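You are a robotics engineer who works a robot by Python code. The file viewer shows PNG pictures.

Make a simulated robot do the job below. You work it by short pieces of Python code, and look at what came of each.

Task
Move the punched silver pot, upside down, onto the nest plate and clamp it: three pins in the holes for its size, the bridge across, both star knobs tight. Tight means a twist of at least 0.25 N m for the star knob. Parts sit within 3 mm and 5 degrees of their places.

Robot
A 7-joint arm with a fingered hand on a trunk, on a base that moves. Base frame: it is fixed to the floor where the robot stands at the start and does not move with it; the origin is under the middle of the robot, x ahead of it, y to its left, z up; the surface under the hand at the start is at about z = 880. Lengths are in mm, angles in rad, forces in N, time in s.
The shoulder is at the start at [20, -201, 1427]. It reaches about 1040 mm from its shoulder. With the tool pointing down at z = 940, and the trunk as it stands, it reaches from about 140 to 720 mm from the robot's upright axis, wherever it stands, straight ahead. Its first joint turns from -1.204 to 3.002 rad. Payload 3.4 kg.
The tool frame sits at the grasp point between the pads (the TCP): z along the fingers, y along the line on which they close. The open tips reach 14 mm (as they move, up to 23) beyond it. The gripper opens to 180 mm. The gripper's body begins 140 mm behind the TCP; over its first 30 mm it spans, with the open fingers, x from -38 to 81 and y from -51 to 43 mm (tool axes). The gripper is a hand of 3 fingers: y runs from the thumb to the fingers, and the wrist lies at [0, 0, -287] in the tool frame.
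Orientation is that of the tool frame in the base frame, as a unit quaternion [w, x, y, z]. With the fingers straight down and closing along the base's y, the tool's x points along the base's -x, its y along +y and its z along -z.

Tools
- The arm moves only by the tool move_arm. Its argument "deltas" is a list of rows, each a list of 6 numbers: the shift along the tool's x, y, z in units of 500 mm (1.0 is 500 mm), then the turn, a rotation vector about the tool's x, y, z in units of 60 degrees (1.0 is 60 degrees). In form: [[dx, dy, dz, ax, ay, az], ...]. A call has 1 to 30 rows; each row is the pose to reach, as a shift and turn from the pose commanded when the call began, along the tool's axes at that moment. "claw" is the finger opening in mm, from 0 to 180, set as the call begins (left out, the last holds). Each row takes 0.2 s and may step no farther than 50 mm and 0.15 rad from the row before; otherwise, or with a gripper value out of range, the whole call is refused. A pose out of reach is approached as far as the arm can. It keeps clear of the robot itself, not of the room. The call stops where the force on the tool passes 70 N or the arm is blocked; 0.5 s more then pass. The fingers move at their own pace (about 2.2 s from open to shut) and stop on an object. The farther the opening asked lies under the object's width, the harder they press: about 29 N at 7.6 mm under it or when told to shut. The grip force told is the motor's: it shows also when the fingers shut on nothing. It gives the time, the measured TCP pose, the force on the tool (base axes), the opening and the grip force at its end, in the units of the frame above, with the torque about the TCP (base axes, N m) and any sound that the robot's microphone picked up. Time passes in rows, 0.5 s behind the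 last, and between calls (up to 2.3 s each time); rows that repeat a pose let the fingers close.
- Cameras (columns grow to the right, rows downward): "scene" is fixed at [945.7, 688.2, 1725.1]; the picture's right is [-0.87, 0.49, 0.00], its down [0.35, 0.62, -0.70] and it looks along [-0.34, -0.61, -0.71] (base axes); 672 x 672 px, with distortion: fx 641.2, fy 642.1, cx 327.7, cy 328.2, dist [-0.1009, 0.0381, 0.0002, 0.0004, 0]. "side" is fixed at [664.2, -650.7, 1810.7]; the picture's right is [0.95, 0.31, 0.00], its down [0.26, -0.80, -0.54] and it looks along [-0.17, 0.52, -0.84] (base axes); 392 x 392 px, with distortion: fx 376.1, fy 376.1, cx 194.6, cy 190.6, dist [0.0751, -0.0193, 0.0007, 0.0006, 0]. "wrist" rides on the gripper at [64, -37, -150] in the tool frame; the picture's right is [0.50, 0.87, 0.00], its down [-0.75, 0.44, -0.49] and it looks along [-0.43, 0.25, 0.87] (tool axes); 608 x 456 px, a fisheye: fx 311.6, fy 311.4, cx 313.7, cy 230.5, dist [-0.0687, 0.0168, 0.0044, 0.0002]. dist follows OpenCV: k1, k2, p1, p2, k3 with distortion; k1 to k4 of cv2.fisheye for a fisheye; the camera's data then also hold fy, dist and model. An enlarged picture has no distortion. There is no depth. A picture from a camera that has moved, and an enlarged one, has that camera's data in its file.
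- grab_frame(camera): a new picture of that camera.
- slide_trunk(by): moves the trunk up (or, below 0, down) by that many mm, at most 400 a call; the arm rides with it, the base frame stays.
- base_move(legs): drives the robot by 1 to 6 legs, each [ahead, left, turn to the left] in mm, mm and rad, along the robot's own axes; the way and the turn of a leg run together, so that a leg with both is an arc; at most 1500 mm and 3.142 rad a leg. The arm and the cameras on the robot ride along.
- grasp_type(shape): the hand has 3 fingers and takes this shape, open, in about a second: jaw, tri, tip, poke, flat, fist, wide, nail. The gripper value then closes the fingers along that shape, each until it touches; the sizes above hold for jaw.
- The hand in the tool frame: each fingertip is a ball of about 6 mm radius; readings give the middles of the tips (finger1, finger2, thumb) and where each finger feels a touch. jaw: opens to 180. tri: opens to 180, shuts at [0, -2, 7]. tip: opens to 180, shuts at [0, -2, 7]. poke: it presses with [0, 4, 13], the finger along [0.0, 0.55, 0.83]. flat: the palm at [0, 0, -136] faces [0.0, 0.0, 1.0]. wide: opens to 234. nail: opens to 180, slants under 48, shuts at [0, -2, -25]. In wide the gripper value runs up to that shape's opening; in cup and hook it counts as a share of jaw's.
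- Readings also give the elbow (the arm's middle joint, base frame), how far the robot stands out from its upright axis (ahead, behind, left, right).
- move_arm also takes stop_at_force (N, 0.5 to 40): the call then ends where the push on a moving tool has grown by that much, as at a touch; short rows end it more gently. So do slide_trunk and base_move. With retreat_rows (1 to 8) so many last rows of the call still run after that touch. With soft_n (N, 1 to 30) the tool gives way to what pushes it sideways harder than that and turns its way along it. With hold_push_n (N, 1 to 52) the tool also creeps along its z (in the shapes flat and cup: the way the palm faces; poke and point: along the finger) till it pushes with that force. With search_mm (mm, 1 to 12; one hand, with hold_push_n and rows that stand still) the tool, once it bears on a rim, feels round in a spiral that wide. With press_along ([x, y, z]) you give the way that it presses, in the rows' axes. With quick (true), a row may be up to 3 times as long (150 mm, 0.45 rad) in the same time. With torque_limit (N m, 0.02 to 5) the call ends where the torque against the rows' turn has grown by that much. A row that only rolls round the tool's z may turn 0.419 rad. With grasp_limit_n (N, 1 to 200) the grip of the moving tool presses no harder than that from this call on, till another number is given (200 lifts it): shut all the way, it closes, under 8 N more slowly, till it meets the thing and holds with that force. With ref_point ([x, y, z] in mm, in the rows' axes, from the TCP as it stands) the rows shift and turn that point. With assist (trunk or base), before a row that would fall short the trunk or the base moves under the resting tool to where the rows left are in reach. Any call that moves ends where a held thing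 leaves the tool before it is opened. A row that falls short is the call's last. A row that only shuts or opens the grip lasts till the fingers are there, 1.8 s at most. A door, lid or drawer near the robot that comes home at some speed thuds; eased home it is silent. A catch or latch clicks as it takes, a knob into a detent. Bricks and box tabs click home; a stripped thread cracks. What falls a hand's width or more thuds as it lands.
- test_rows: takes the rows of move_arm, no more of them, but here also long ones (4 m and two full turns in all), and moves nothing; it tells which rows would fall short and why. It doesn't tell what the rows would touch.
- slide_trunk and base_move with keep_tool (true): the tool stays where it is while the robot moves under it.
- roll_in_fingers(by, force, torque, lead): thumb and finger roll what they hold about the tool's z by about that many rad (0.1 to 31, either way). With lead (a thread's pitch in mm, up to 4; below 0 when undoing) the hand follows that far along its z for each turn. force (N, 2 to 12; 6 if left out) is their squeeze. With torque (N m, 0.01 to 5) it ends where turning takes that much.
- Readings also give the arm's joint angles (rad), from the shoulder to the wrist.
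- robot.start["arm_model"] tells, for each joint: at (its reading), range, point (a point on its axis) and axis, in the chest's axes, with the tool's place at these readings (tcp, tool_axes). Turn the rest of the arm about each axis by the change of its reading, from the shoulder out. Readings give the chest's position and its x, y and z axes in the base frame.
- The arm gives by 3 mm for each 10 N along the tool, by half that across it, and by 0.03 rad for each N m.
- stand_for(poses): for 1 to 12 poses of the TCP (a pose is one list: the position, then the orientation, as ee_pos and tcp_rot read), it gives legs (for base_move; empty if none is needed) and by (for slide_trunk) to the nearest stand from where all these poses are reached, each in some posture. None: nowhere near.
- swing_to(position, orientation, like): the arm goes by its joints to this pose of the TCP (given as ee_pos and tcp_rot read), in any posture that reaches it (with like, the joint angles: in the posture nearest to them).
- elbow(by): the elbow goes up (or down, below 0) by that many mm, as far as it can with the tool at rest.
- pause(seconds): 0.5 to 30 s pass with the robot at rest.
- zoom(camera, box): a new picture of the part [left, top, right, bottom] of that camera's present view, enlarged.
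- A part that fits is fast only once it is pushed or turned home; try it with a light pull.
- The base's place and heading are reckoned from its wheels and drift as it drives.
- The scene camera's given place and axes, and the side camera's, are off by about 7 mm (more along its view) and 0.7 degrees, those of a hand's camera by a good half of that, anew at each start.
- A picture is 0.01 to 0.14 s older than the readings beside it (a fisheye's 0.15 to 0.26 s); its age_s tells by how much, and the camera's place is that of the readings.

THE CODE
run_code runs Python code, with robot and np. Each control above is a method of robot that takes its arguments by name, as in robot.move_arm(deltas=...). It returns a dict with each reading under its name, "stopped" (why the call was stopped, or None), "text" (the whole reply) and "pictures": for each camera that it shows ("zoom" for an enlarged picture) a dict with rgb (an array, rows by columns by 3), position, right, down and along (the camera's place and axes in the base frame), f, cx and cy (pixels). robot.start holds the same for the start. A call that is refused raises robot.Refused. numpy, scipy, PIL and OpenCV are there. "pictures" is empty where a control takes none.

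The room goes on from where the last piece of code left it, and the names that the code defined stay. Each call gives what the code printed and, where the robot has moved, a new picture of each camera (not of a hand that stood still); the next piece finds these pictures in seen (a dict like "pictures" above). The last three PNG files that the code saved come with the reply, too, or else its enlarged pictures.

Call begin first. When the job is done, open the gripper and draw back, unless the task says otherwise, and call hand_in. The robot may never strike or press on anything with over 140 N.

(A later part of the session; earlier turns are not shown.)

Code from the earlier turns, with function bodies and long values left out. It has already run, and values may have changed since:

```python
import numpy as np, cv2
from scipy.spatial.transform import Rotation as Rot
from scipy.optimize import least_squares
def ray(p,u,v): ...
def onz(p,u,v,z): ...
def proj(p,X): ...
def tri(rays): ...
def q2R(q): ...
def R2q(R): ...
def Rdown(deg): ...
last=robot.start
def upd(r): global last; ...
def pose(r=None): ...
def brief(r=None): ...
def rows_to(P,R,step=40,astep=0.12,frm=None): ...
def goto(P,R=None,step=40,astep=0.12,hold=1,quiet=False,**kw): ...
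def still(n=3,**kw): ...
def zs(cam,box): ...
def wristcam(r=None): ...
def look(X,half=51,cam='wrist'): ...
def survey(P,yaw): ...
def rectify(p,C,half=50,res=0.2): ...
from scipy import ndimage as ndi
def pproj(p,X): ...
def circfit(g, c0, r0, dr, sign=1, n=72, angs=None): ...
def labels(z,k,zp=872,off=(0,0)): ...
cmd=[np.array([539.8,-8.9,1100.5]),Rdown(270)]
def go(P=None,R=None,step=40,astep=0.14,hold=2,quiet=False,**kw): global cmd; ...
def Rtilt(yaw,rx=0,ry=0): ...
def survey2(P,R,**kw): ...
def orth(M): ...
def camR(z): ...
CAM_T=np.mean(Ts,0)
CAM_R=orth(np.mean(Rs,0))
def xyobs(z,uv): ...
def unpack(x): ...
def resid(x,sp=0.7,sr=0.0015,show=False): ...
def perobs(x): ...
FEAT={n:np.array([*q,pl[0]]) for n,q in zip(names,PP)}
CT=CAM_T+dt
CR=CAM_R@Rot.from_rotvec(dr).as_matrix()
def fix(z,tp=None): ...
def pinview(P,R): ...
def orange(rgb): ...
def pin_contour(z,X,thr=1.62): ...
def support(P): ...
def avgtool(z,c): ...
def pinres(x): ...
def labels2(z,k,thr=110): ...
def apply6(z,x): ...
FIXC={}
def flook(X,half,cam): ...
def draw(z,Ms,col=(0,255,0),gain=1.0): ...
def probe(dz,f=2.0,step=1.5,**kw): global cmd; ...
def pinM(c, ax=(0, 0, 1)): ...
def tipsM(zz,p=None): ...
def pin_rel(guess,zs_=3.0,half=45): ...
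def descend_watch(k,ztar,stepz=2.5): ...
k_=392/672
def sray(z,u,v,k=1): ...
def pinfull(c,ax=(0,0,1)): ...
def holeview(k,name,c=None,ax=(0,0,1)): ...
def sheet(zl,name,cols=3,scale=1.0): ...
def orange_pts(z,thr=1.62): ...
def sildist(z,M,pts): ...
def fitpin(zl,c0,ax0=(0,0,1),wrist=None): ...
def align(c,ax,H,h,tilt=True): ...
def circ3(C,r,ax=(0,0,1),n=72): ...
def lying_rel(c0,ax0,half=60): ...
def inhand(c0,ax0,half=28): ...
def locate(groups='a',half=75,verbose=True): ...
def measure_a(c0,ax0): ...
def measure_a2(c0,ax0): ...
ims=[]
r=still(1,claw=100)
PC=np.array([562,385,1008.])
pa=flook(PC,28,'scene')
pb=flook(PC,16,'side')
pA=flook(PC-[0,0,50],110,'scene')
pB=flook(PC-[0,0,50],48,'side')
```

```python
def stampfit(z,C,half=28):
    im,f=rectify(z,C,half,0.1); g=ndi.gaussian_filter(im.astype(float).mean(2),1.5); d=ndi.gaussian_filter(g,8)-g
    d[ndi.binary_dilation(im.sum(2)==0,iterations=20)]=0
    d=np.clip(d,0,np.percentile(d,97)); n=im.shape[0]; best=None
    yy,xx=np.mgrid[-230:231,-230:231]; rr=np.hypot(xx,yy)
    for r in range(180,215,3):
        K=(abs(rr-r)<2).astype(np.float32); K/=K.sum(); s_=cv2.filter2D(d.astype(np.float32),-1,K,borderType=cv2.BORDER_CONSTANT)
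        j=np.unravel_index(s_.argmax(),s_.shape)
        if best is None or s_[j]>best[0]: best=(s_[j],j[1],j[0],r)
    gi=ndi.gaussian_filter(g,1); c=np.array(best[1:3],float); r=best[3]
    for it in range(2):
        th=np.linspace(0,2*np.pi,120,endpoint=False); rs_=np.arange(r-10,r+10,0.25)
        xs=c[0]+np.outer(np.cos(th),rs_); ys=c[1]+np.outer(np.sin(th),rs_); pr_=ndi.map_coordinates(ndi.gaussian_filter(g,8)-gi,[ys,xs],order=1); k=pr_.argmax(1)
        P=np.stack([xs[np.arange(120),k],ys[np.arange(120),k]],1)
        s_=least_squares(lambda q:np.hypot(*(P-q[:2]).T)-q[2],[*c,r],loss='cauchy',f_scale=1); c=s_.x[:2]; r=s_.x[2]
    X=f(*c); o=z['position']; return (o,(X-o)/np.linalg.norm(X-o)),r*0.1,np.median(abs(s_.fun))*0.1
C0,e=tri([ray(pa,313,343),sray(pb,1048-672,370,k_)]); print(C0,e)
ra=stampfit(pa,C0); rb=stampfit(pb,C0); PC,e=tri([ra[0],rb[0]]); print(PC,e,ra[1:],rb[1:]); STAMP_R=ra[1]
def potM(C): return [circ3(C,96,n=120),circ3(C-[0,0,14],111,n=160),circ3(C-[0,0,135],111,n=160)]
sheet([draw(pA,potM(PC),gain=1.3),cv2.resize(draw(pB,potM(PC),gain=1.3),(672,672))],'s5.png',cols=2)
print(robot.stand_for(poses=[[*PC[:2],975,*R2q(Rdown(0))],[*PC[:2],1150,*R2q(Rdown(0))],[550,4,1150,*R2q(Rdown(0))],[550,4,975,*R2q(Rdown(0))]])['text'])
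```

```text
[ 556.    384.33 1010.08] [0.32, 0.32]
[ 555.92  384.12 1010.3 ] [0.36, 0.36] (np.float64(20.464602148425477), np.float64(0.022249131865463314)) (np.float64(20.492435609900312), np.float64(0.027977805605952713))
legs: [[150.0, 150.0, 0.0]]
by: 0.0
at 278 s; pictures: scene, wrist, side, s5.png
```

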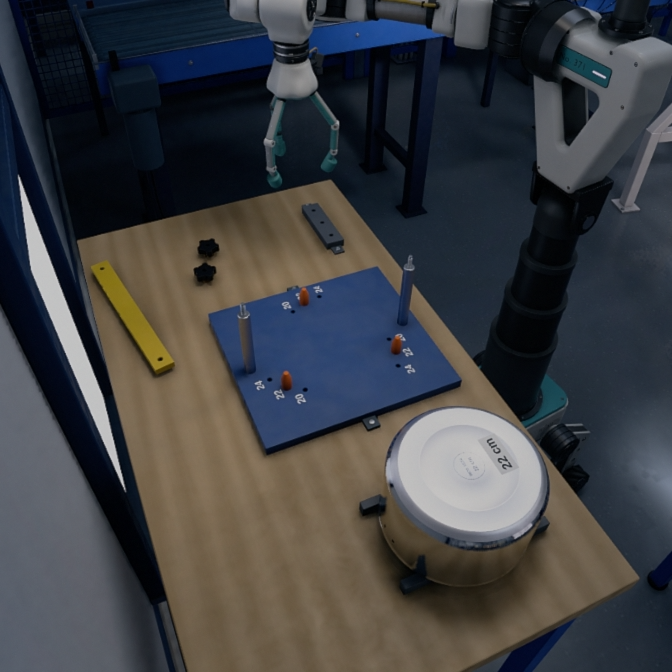

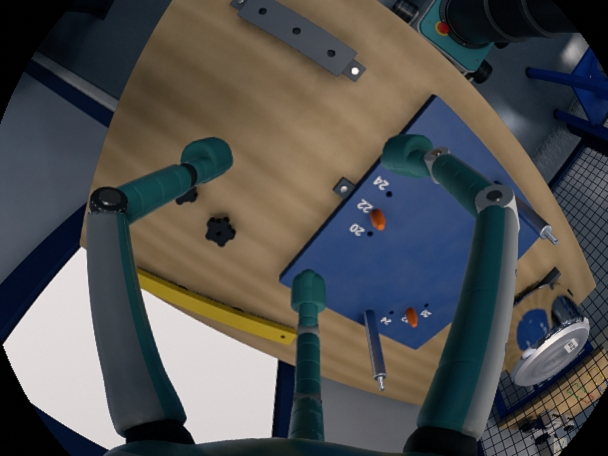

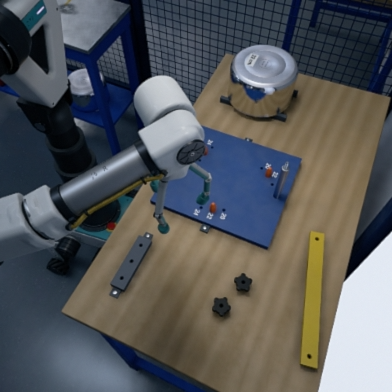

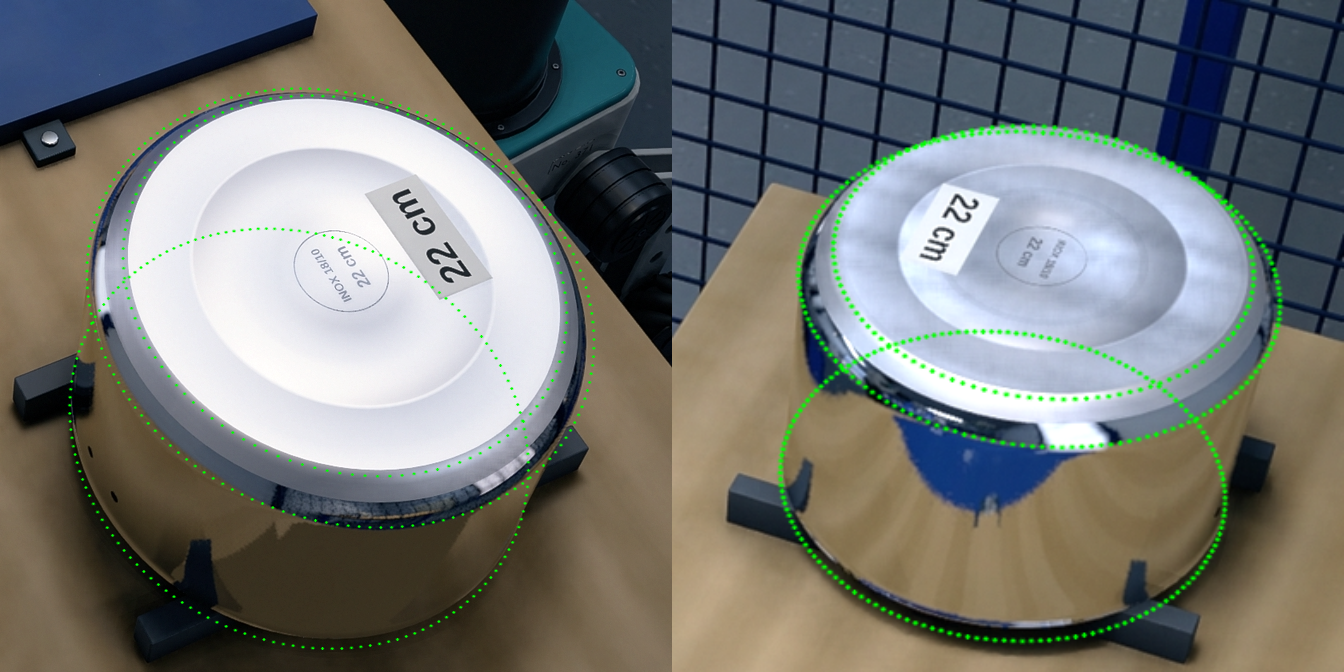

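```python
sc=apply6(seen['scene'],FIXC['scene']); sd=apply6(seen['side'],FIXC['side'])
print('scene blue leg',onz(sc,659,582,0),' side cart legs',onz(sd,118,163,0),onz(sd,140,130,0))
print('table corners',onz(sc,639,578,861.5),onz(sc,331,180,861.5),onz(sc,78,241,861.5))
print('wheel',onz(sc,562,440,100),onz(sc,575,480,50),onz(sd,68,247,100),onz(sd,57,266,50))
a=zs('scene',[452,380,672,672]); b=zs('side',[0,0,200,200]); c_=zs('side',[20,170,220,390])
sheet([draw(a,[],gain=2.5),cv2.resize(draw(b,[],gain=1.5),(672,672)),cv2.resize(draw(c_,[],gain=1.8),(672,672))],'s5.png')
```

```text
scene blue leg [-221.26  535.42    0.  ]  side cart legs [-216.87  524.05    0.  ] [-194.05  810.91   -0.  ]
table corners [380.84 591.25 861.5 ] [ 262.03 -492.16  861.5 ] [ 871.48 -556.82  861.5 ]
wheel [-245.52   73.55  100.  ] [-213.63  183.91   50.  ] [-182.33  -90.76  100.  ] [-207.79 -180.57   50.  ]
at 278 s; pictures: s5.png
```

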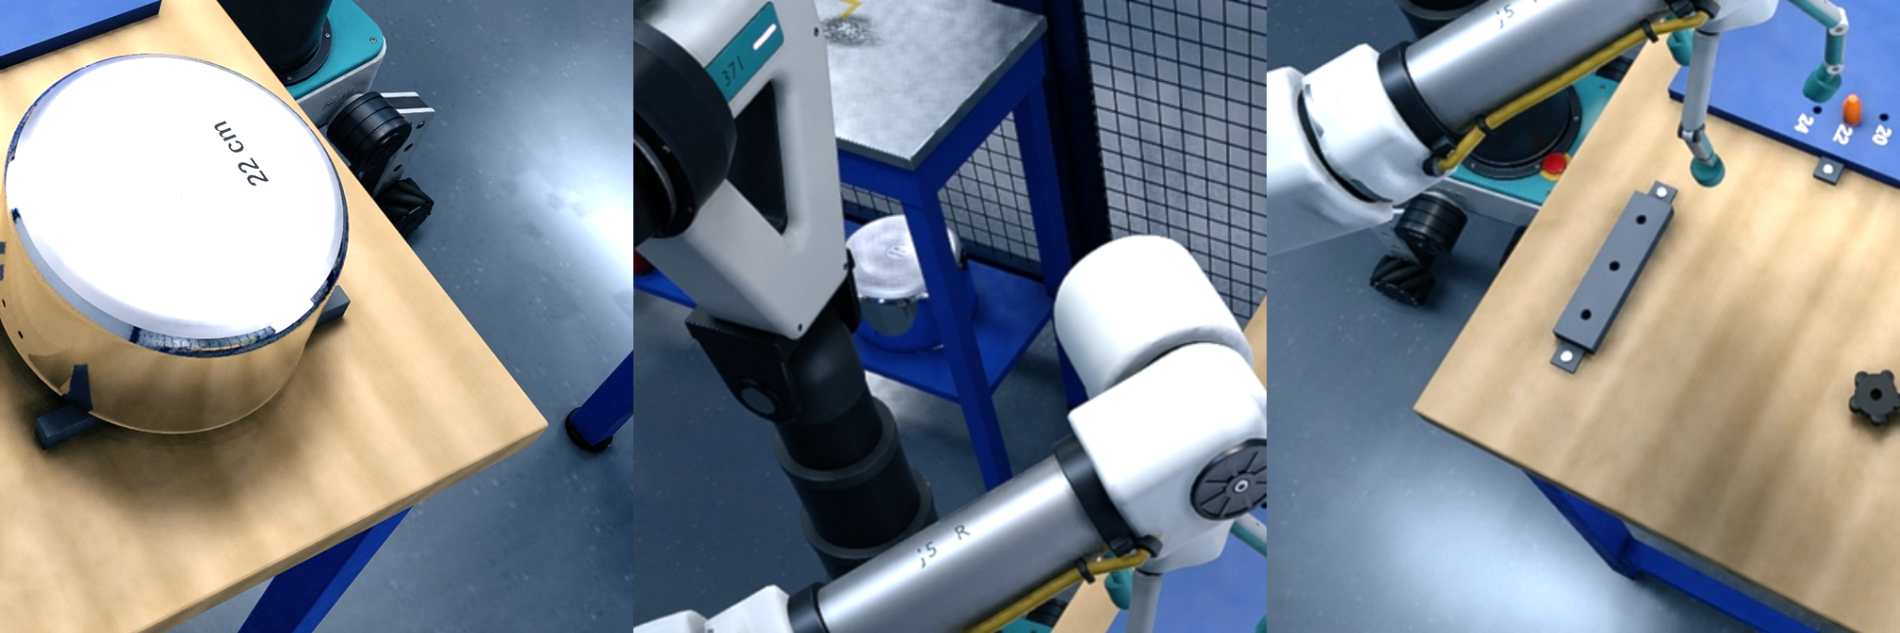

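```python
go([470,-150,1120],Rdown(174),quiet=True)
r=upd(robot.base_move(legs=[[50,180,0]])); print(r['text'])
cmd=list(pose())
r=upd(robot.grasp_type(shape='wide')); r=still(2,claw=234); print(r['fingertips'])
go([550,10,1120],Rdown(174),hold=3)
T=locate('abc',60); print(Rot.from_matrix(T[1]@cmd[1].T).as_rotvec(degrees=True),'true-reading',T[0]-pose()[0])
```

```text
clock: 284.9
ee_pos: [518.0, 6.2, 1117.4]
tcp_rot: [-0.004, 0.998, -0.056, 0.002]
wrist_force: [0.7, -1.2, -0.9]
torque: [0.06, 0.01, -0.03]
gripper_width: 99.7
gripper_force: 0.0
shape: jaw
fingertips: [[49.0, 27.8, 7.0], [-48.7, 28.0, 7.3], [-0.2, -56.8, 6.7]]
joint angles: [1.581, 0.815, -1.33, 1.815, -1.517, 1.806, -0.454]
elbow: [357.1, -288.6, 1321.3]
trunk travel left (down, up): [-422.0, 120.0]
robot x, y, heading: [50.0, 171.6, -0.002]
stands out: [577.0, 283.0, 268.0, 555.0]
chest position: [55.2, 154.6, 1315.7]
chest axes: [[0.9999, 0.0, -0.0123], [0.0001, 0.9999, 0.0129], [0.0123, -0.0129, 0.9998]]
[[107.2, 62.2, -9.3], [-106.9, 61.7, -10.1], [-0.2, -123.4, -8.5]]
t 288.2 p [ 547.6   18.5 1120.3] rot [  0.35   0.7  173.81] F [0.0, -0.4, -1.0] T [0.04, 0.0, -0.01] w 233.6 gf 0.1 stop None
   err [-2.4  8.5  0.3] [-0.45  0.25 -0.19]
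  located on ['La20', 'La24', 'Lb24', 'Lb22', 'Lb20', 'Lc20', 'Lc22', 'Lc24'] true-cmd [-1.55 16.22  1.75] res [ 0.1  0.3  0.2  0.7 -0.2 -0.3  7.7 -1.3 -0.3  0.2 -0.4 -0.4  0.3  1.  -0.7 -0.6]
[-0.5   0.16 -0.08] true-reading [0.85 7.72 1.45]
at 288 s; pictures: scene, wrist, side, 444_zoom.png, 445_zoom.png, 446_zoom.png
```

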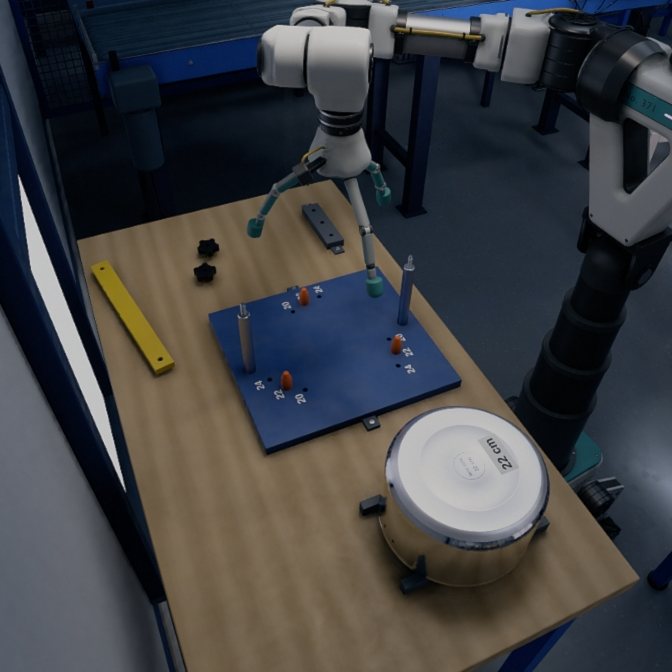

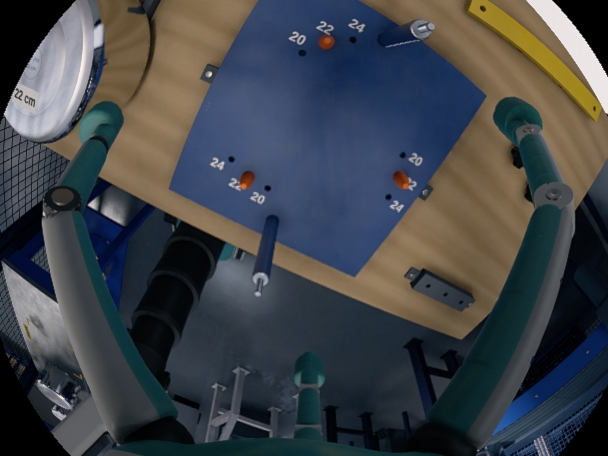

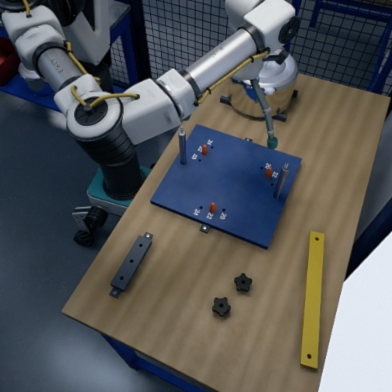

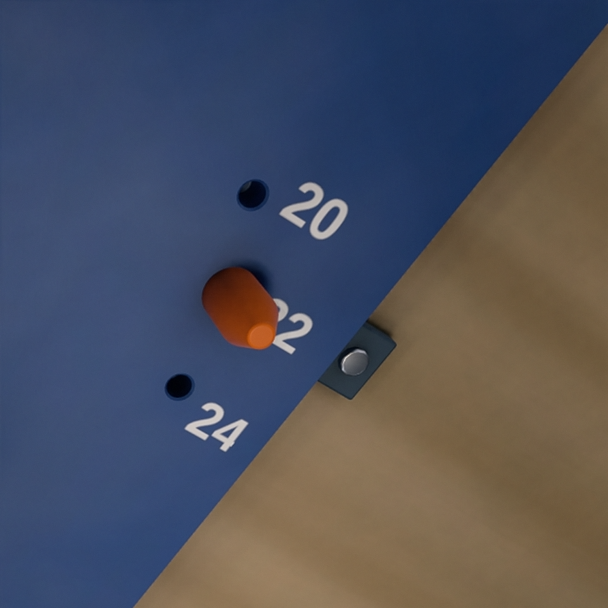

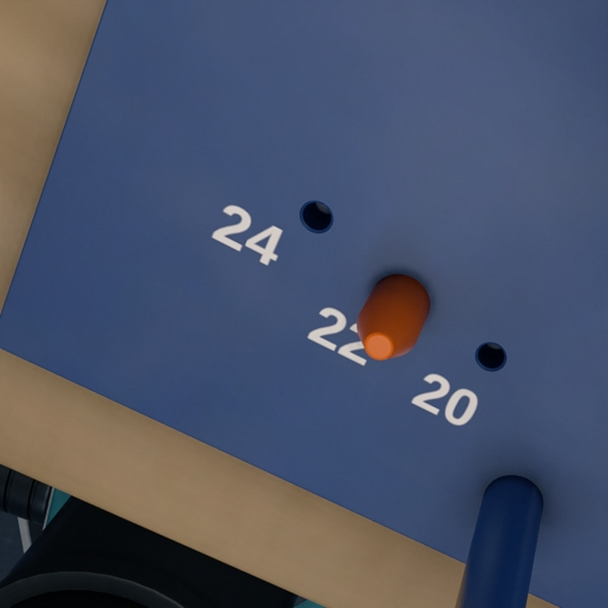

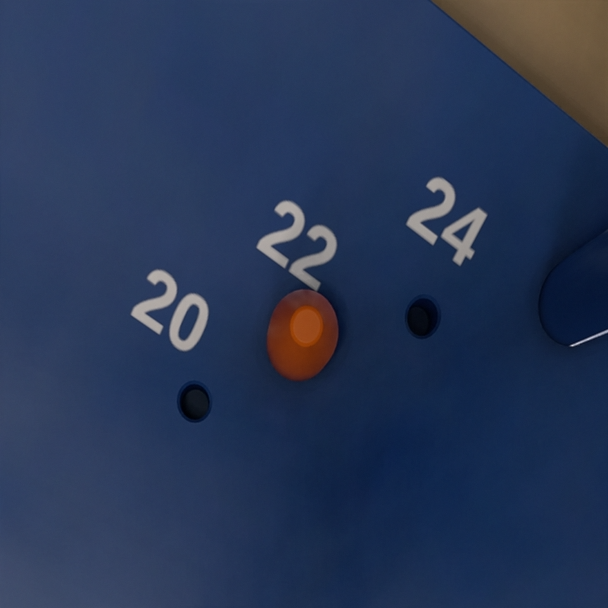

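```python
OFF=np.array([0.85,8.0,1.0])
def pose(r=None):
    r=r or last
    return np.array(r['ee_pos'],float)+OFF,q2R(r['tcp_rot'])
def fix(z,tp=None):
    if tp is None:
        Rt=camR(z)@CAM_R.T; pt=z['position']-Rt@CAM_T+OFF
    else: pt,Rt=tp
    o=dict(z); Rc=Rt@CR; o['position']=pt+Rt@CT; o['right'],o['down'],o['along']=Rc.T; o['tool']=(pt,Rt); return o
T=locate('abc',60); print('true-reading',T[0]-pose()[0]); cmd=[T[0].copy(),T[1].copy()]
go([*PC[:2],1120],Rdown(174),step=35,quiet=True)
go([*PC[:2],1045],step=20,hold=4); print(last['joint angles'])
def pot_rel(C):
    z_=fix(look(C,70),(cmd[0],pose()[1])); (o,d),r_,e=stampfit(z_,C,30); X=o+d*(C[2]-o[2])/d[2]
    Xs=o+(X-o)*STAMP_R/r_
    print('stamp at z',X-cmd[0],' by size',Xs-cmd[0],'r',round(r_,2),'e',round(e,2)); return X,Xs,z_
X,Xs,z_=pot_rel(PC)
a=flook(PC,120,'scene')
sheet([draw(z_,[circ3(X,STAMP_R)]),draw(a,tipsM(a))],'s5.png',cols=2)
```

```text
located on ['La20', 'La24', 'Lb24', 'Lb22', 'Lb20', 'Lc20', 'Lc22', 'Lc24'] true-cmd [-1.47 16.76  1.73] res [ 0.4 -0.1  0.4  0.5 -0.7  0.   7.1 -1.4 -0.8 -0.3 -0.6  0.1  0.4  1.2 -0.2 -0.4]
true-reading [0.08 0.26 0.43]
t 293.5 p [ 556.15  385.1  1045.7 ] rot [ -0.17  -0.17 174.38] F [1.5, -0.6, 1.0] T [-0.01, -0.02, 0.03] w 233.6 gf 0.2 stop None
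   err [0.23 0.98 0.7 ] [ 0.11 -0.12  0.38]
[1.585, -0.086, -1.518, 1.11, -1.595, 1.616, -0.276]
stamp at z [  0.97   6.41 -34.7 ]  by size [  0.83   6.37 -35.11] r 20.42 e 0.02
at 294 s; pictures: scene, wrist, side, s5.png
```

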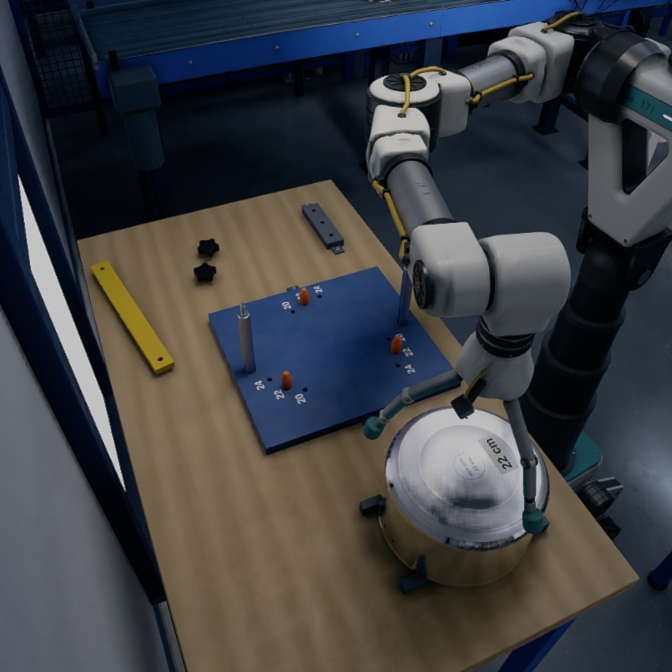

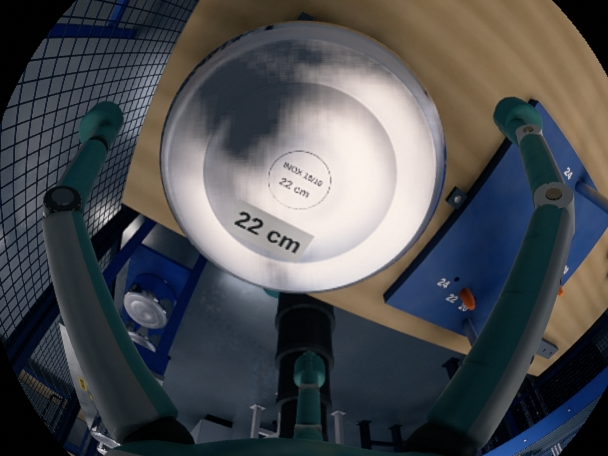

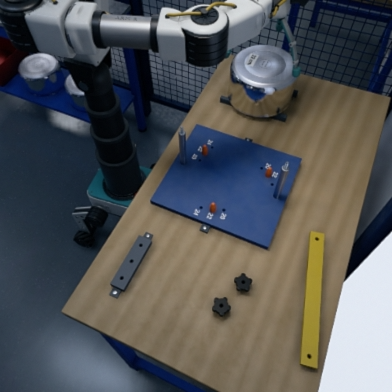

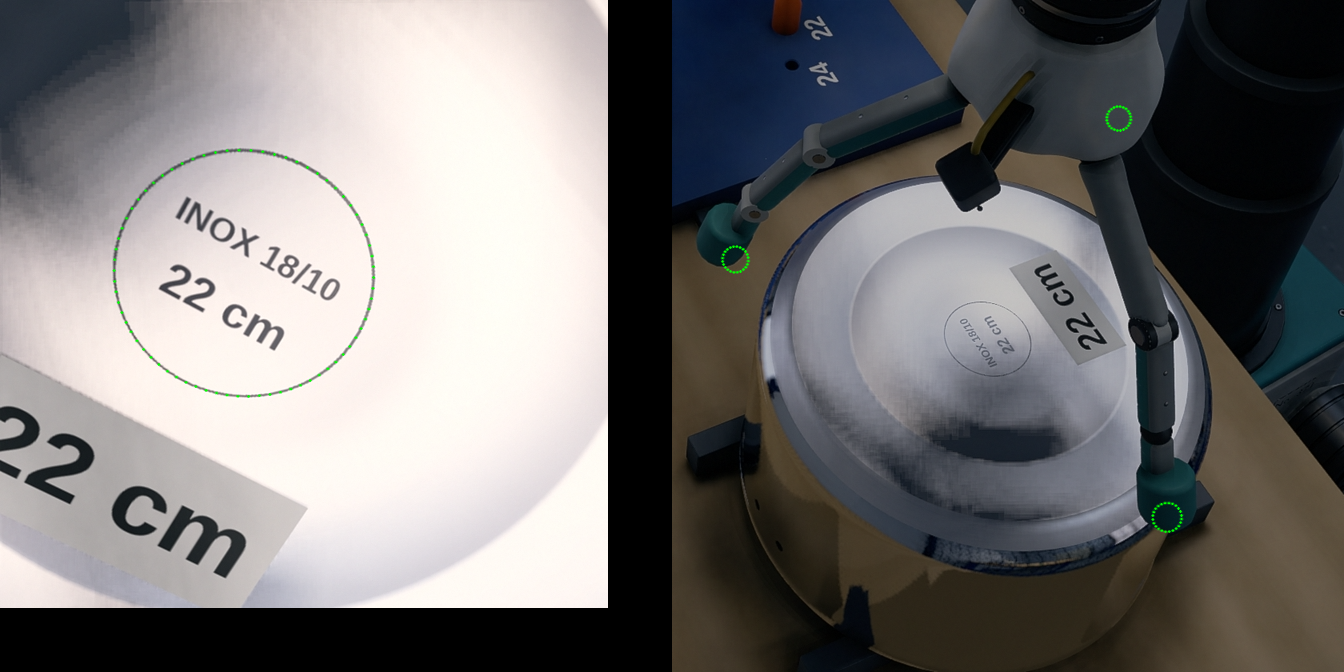

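```python
go([X[0],X[1],1030],step=8,hold=3)
X,Xs,z_=pot_rel(X)
go([X[0],X[1],1020],step=8,hold=2,quiet=True)
r=probe(-46,3.0,3.0); print(r['fingertips'],r.get('touch'))
X,Xs,z_=pot_rel(X)
a=flook(PC,125,'scene')
sheet([draw(z_,[circ3(X,STAMP_R)]),draw(a,[],gain=1.5)],'s5.png',cols=2)
```

```text
t 294.8 p [ 556.15  391.8  1029.4 ] rot [ -0.17  -0.17 174.38] F [-0.6, 0.1, 0.2] T [0.01, 0.0, -0.02] w 233.6 gf 0.0 stop None
   err [-0.74  1.26 -0.6 ] [ 0.11 -0.12  0.38]
stamp at z [ -1.14   0.2  -19.7 ]  by size [ -0.65   0.4  -18.48] r 20.61 e 0.02
t 299.3 p [556.85 394.2  973.9 ] rot [ -0.17  -0.17 174.38] F [-0.4, -0.1, -0.2] T [0.0, -0.05, 0.01] w 233.6 gf 0.0 stop None
[[107.2, 62.2, -9.3], [-106.9, 61.7, -10.1], [-0.2, -123.4, -8.5]] None
stamp at z [ 1.85  0.22 36.3 ]  by size [ 0.25 -0.43 33.49] r 20.0 e 0.02
at 299 s; pictures: scene, wrist, side, s5.png
```

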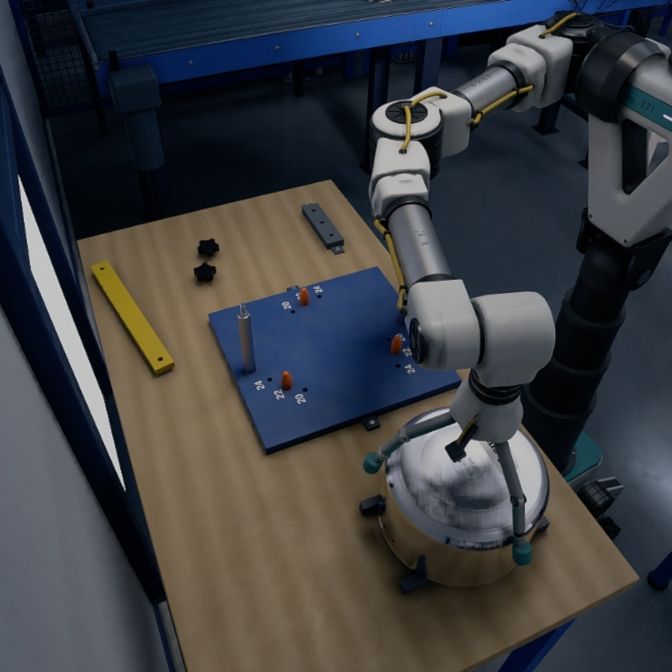

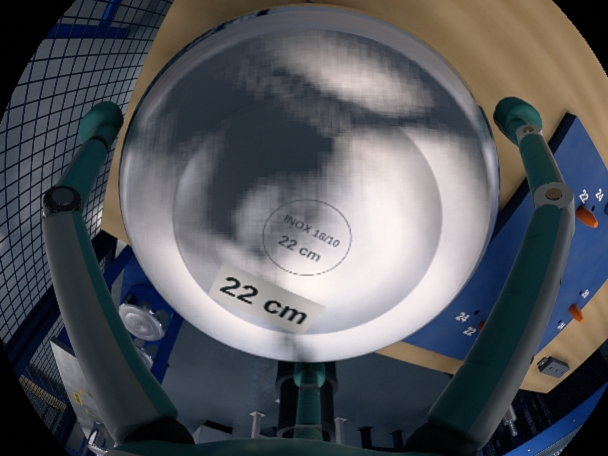

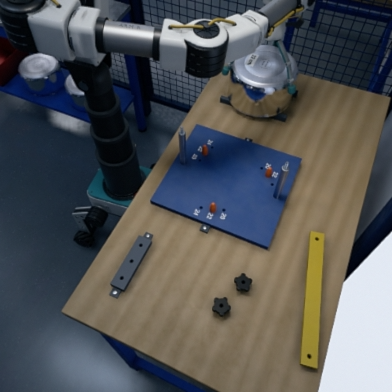

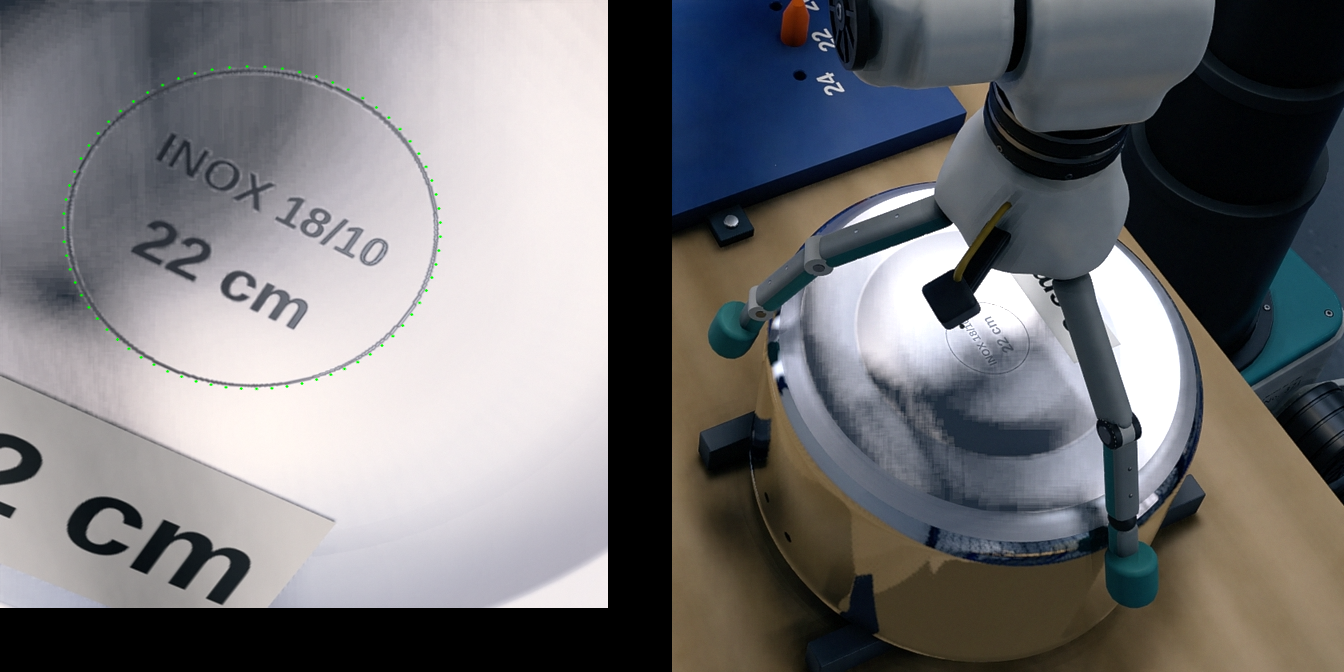

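```python
r=still(4,claw=150,grasp_limit_n=8); brief(); print(r['fingertips'],r.get('touch'))
r=still(4,claw=150,grasp_limit_n=200); print(r['text'])
a=flook(PC+[10,110,-25],40,'scene'); b=flook(PC+[95,-65,-25],40,'scene')
sheet([draw(a,[],gain=1.8),draw(b,[],gain=1.8)],'s5.png',cols=2)
```

```text
t 300.9 p [554.65 391.9  975.3 ] rot [ -0.17  -0.52 174.38] F [-0.6, -0.2, 2.4] T [0.08, -0.03, 0.03] w 219.1 gf 7.8 stop None
[[99.2, 57.3, -5.6], [-98.7, 56.5, -5.5], [-0.2, -117.1, -6.2]] [[94.1, 54.7, -16.2], [-93.8, 54.9, -16.6], [0.8, -110.1, -14.1]]
clock: 301.8
ee_pos: [555.2, 384.5, 975.7]
tcp_rot: [-0.005, 0.999, -0.047, 0.001]
wrist_force: [-0.9, 1.1, 3.0]
mean force: [-0.66, 0.46, 3.46]
torque: [0.2, -0.01, 0.04]
gripper_width: 220.1
gripper_force: 29.2
shape: wide
fingertips: [[98.1, 57.1, -5.0], [-97.1, 57.4, -5.1], [-0.1, -113.7, -5.4]]
touch: [[95.0, 55.1, -15.0], [-93.2, 54.9, -16.1], [-0.3, -109.0, -13.9]]
joint angles: [1.492, -0.101, -1.578, 1.082, -1.653, 1.52, -0.288]
elbow: [448.4, 42.8, 1283.8]
joints allow a turn about the tool's z of: [3.316, -2.618]
trunk travel left (down, up): [-422.0, 120.0]
robot x, y, heading: [45.6, 171.3, -0.004]
stands out: [615.0, 282.0, 336.0, 269.0]
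chest position: [55.0, 170.5, 1314.1]
chest axes: [[0.9999, 0.0, -0.0125], [0.0, 1.0, 0.0009], [0.0125, -0.001, 0.9999]]
at 302 s; pictures: scene, wrist, side, s5.png
```

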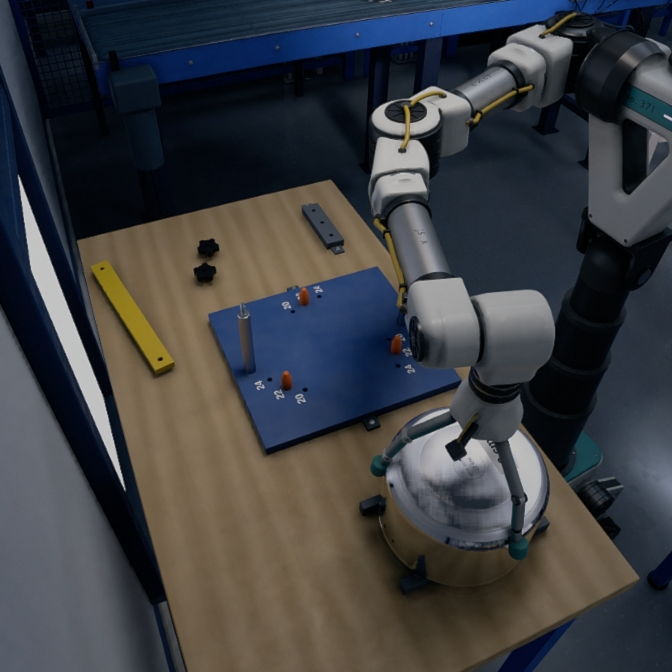

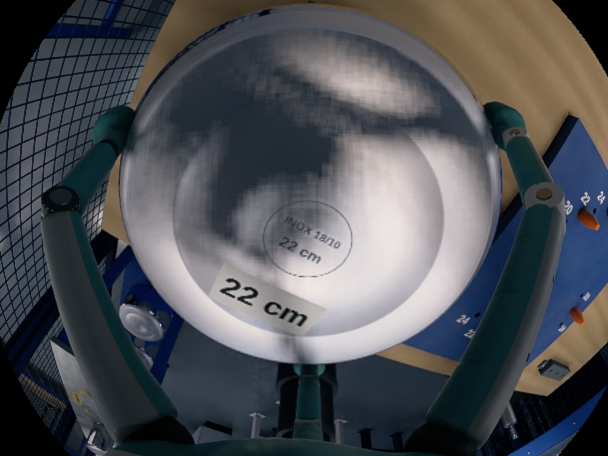

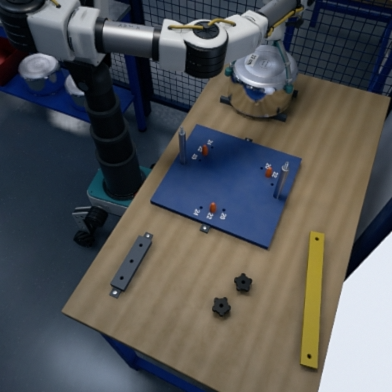

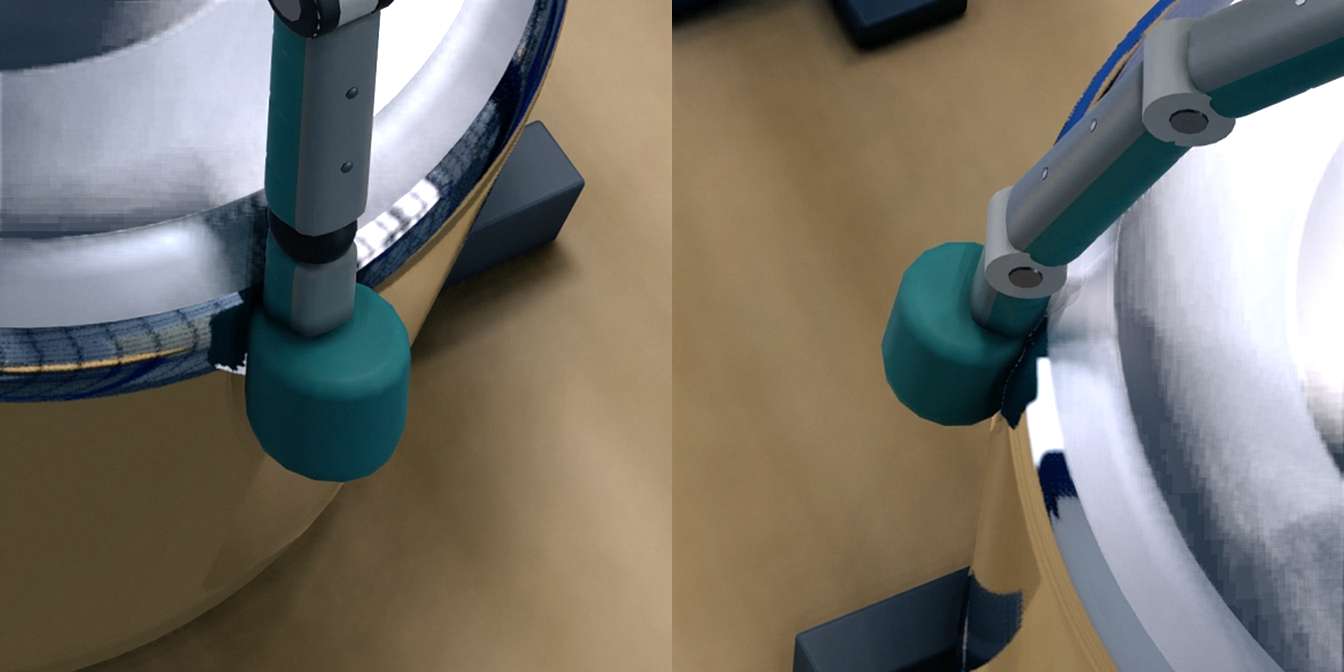

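```python
r=still(3,claw=234); brief()
r=probe(-8,3.0,2.0); print(r.get('touch'))
r=still(4,claw=150,grasp_limit_n=8); print(r['fingertips'],r.get('touch'))
r=still(4,claw=150,grasp_limit_n=200); brief(); print(r['fingertips'],r.get('touch'))
Xg,Xs0,z_=pot_rel(np.array([*cmd[0][:2],cmd[0][2]+41]))
go(cmd[0]+[0,0,14],step=2.5,hold=4); print(last['fingertips'],last.get('touch'),last['text'].split('\n')[4])
Xg,Xs1,z_=pot_rel(np.array([*cmd[0][:2],cmd[0][2]+38]))
r=upd(robot.pause(seconds=2)); brief(); print(last['fingertips'],last.get('touch'))
Xg,Xs1,z_=pot_rel(np.array([*cmd[0][:2],cmd[0][2]+38]))
a=flook(PC-[0,0,40],125,'scene'); sheet([draw(a,[],gain=1.5)],'s5.png',cols=1)
```

```text
t 303.4 p [556.55 391.3  973.6 ] rot [ -0.17  -0.35 174.38] F [0.2, -0.9, -0.6] T [-0.02, -0.01, -0.03] w 234.2 gf 0.1 stop None
t 304.6 p [555.25 393.4  967.1 ] rot [ -0.17  -0.35 174.38] F [-0.7, 0.5, 0.5] T [-0.01, 0.0, 0.04] w 234.2 gf 0.0 stop None
None
[[99.6, 58.1, -5.6], [-99.5, 57.5, -6.3], [0.2, -119.1, -7.0]] [[94.7, 55.4, -23.8], [-93.8, 54.1, -25.4], [1.6, -109.1, -23.8]]
t 306.8 p [556.15 393.8  967.7 ] rot [ -0.7   -0.7  174.61] F [-0.8, 2.3, 4.1] T [0.17, -0.15, 0.09] w 221.5 gf 29.0 stop None
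[[98.5, 57.3, -6.1], [-98.2, 56.7, -6.1], [-0.2, -115.8, -6.6]] [[95.6, 54.6, -22.8], [-94.1, 55.4, -23.8], [-0.4, -108.2, -22.0]]
stamp at z [-0.7  -2.46 41.  ]  by size [ 0.47 -1.96 42.95] r 20.82 e 0.03
t 309.3 p [555.45 392.6  980.5 ] rot [  0.    -0.17 174.27] F [0.1, 0.3, -11.6] T [0.01, 0.02, 0.02] w 221.6 gf 28.8 stop None
   err [-0.3   1.86  0.5 ] [ 0.11 -0.01  0.27]
[[100.7, 57.4, -6.1], [-98.2, 56.7, -6.1], [-0.3, -115.1, -6.3]] [[95.9, 55.2, -22.8], [-94.0, 55.2, -22.9], [0.1, -107.9, -20.5]] mean force: [0.06, 0.27, -10.77]
stamp at z [-1.15 -2.63 38.  ]  by size [ 1.44 -1.53 42.27] r 21.23 e 0.09
t 311.3 p [554.35 392.4  981.  ] rot [  0.    -0.17 174.27] F [0.4, 1.0, -10.8] T [0.03, 0.02, 0.01] w 221.6 gf 28.4 stop None
[[100.7, 57.4, -6.1], [-98.2, 56.7, -6.1], [-0.3, -115.1, -6.3]] [[95.6, 54.9, -21.5], [-93.5, 55.1, -22.9], [0.3, -107.9, -20.4]]
stamp at z [-1.02 -2.6  38.  ]  by size [ 1.49 -1.53 42.16] r 21.21 e 0.08
at 311 s; pictures: scene, wrist, side, s5.png
```

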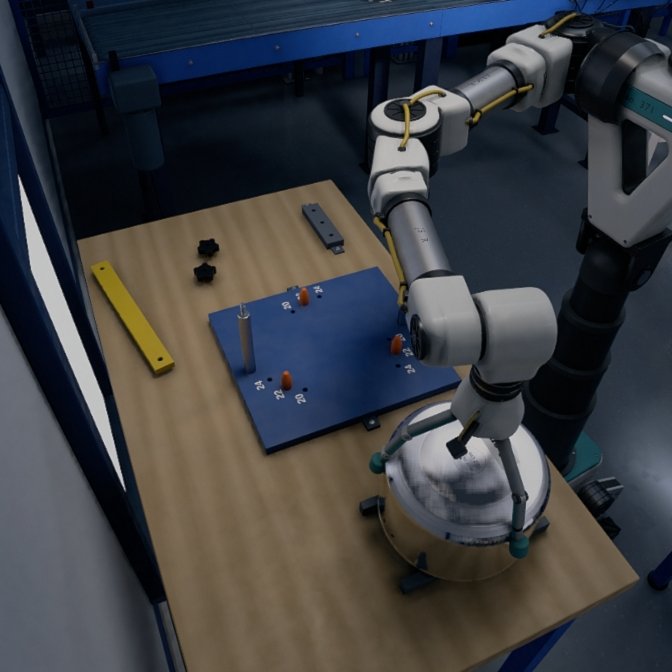

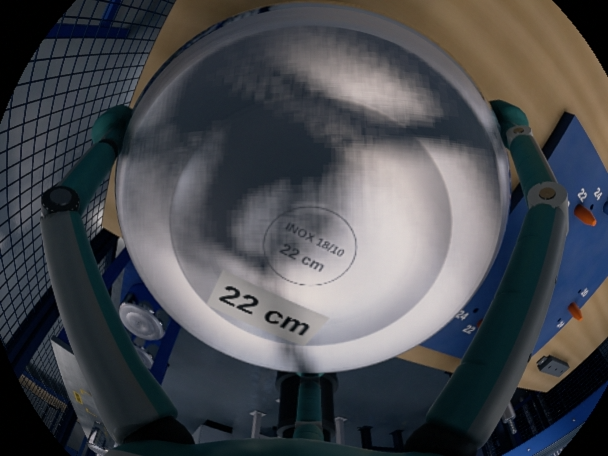

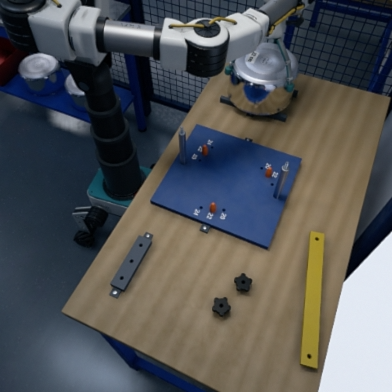

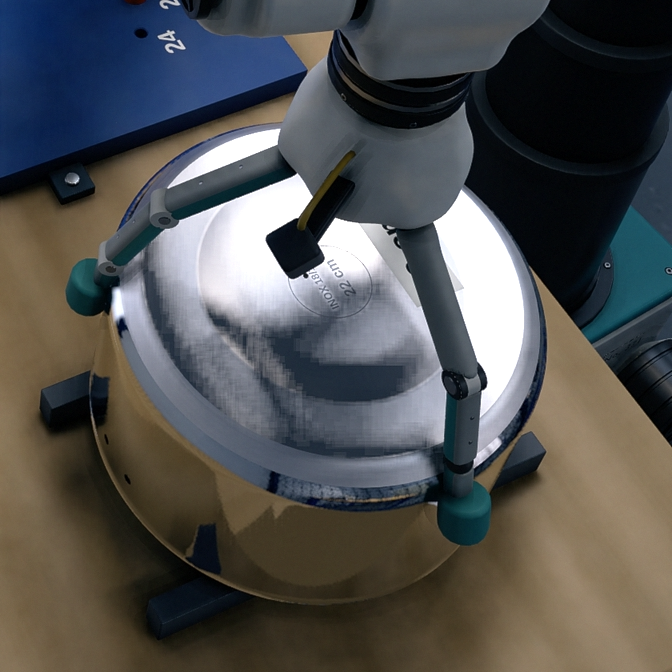

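```python
go(cmd[0]+[0,0,85],step=12,hold=0,quiet=True)
go([568,220,cmd[0][2]],step=20,hold=0); print(last.get('touch'))
NC=np.mean([FEAT['H'+k] for k in 'abc'],0); print(NC)
go([NC[0]-1.4,NC[1]+1.5,cmd[0][2]],step=18,hold=2); print(last.get('touch'))
Xg,Xs1,z_=pot_rel(np.array([*cmd[0][:2],cmd[0][2]+42]))
a=flook(cmd[0]-[0,0,50],125,'scene'); b=flook(cmd[0]-[0,0,50],75,'side')
def potM(C): return [circ3(C,94,n=120),circ3(C-[0,0,130],110,n=160)]
sheet([draw(a,potM(Xs1),gain=1.5),cv2.resize(draw(b,potM(Xs1),gain=1.3),(672,672))],'s5.png',cols=2)
```

```text
t 315.7 p [ 563.05  286.8  1070.1 ] rot [ -0.17  -0.7  174.27] F [0.5, 0.3, -0.1] T [0.01, -0.04, -0.02] w 149.9 gf 0.0 stop stopped in row 8: the held thing left the tool; the commanded pose is now the measured one
   err [0. 0. 0.] [0. 0. 0.]
None
[549.74   3.88 881.63]
t 320.3 p [ 549.05    5.   1068.5 ] rot [ -0.17  -0.87 174.27] F [-0.2, 0.4, -0.2] T [-0.04, 0.01, 0.03] w 150.5 gf 0.2 stop None
   err [ 0.71 -0.38 -1.6 ] [ 0.11 -0.01  0.  ]
None
stamp at z [-8.25 -8.2  42.  ]  by size [-8.37 -8.26 41.83] r 20.43 e 0.56
at 320 s; pictures: scene, wrist, side, s5.png
```

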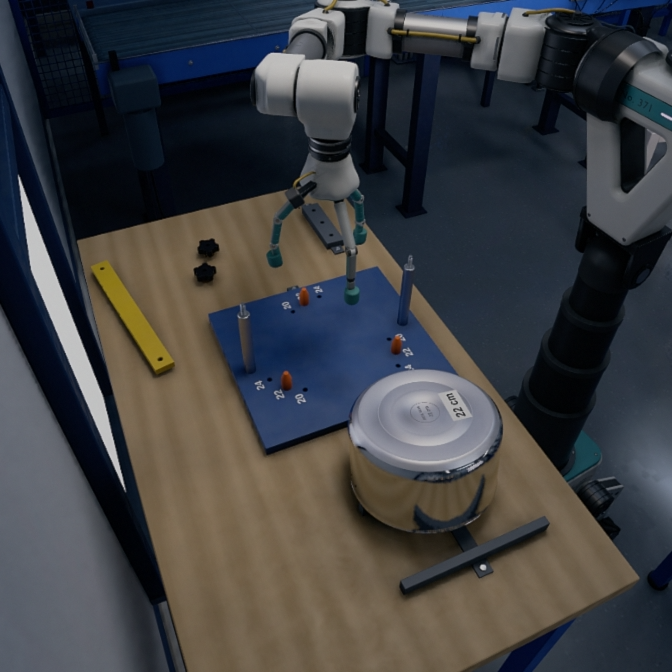

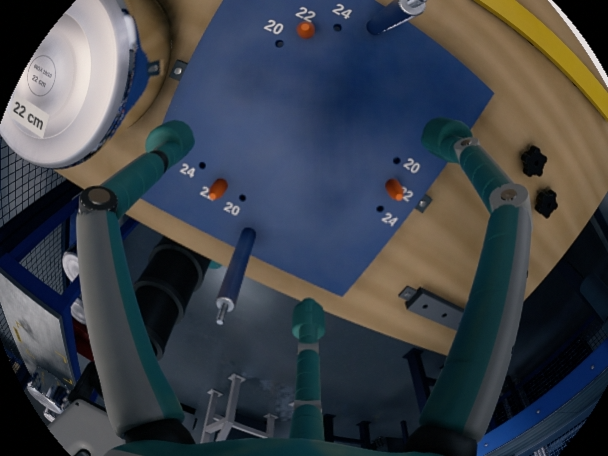

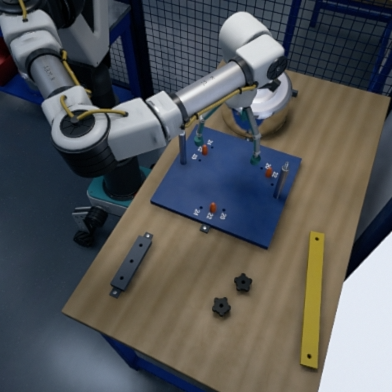

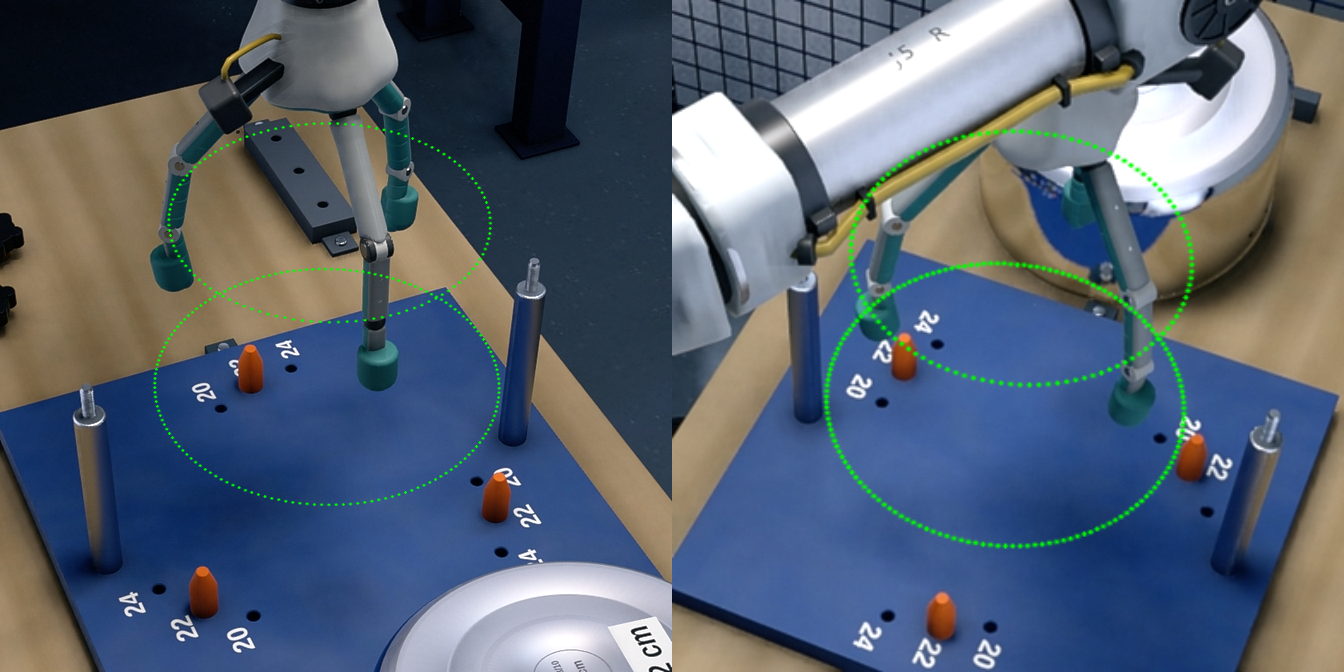

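```python
go([500,-80,1120],Rdown(174),claw=234,quiet=True)
P2=np.array([565,290,1003.])
pa=flook(P2,45,'scene'); pb=flook(P2,24,'side')
pA=flook(P2-[0,0,55],105,'scene'); pB=flook(P2-[0,0,55],52,'side')
sheet([pa,cv2.resize(pb['rgb'],(672,672)),draw(pA,[],gain=1.5),cv2.resize(draw(pB,[],gain=1.3),(672,672))],'s5.png',cols=2)
```

```text
at 322 s; pictures: scene, wrist, side, s5.png
```

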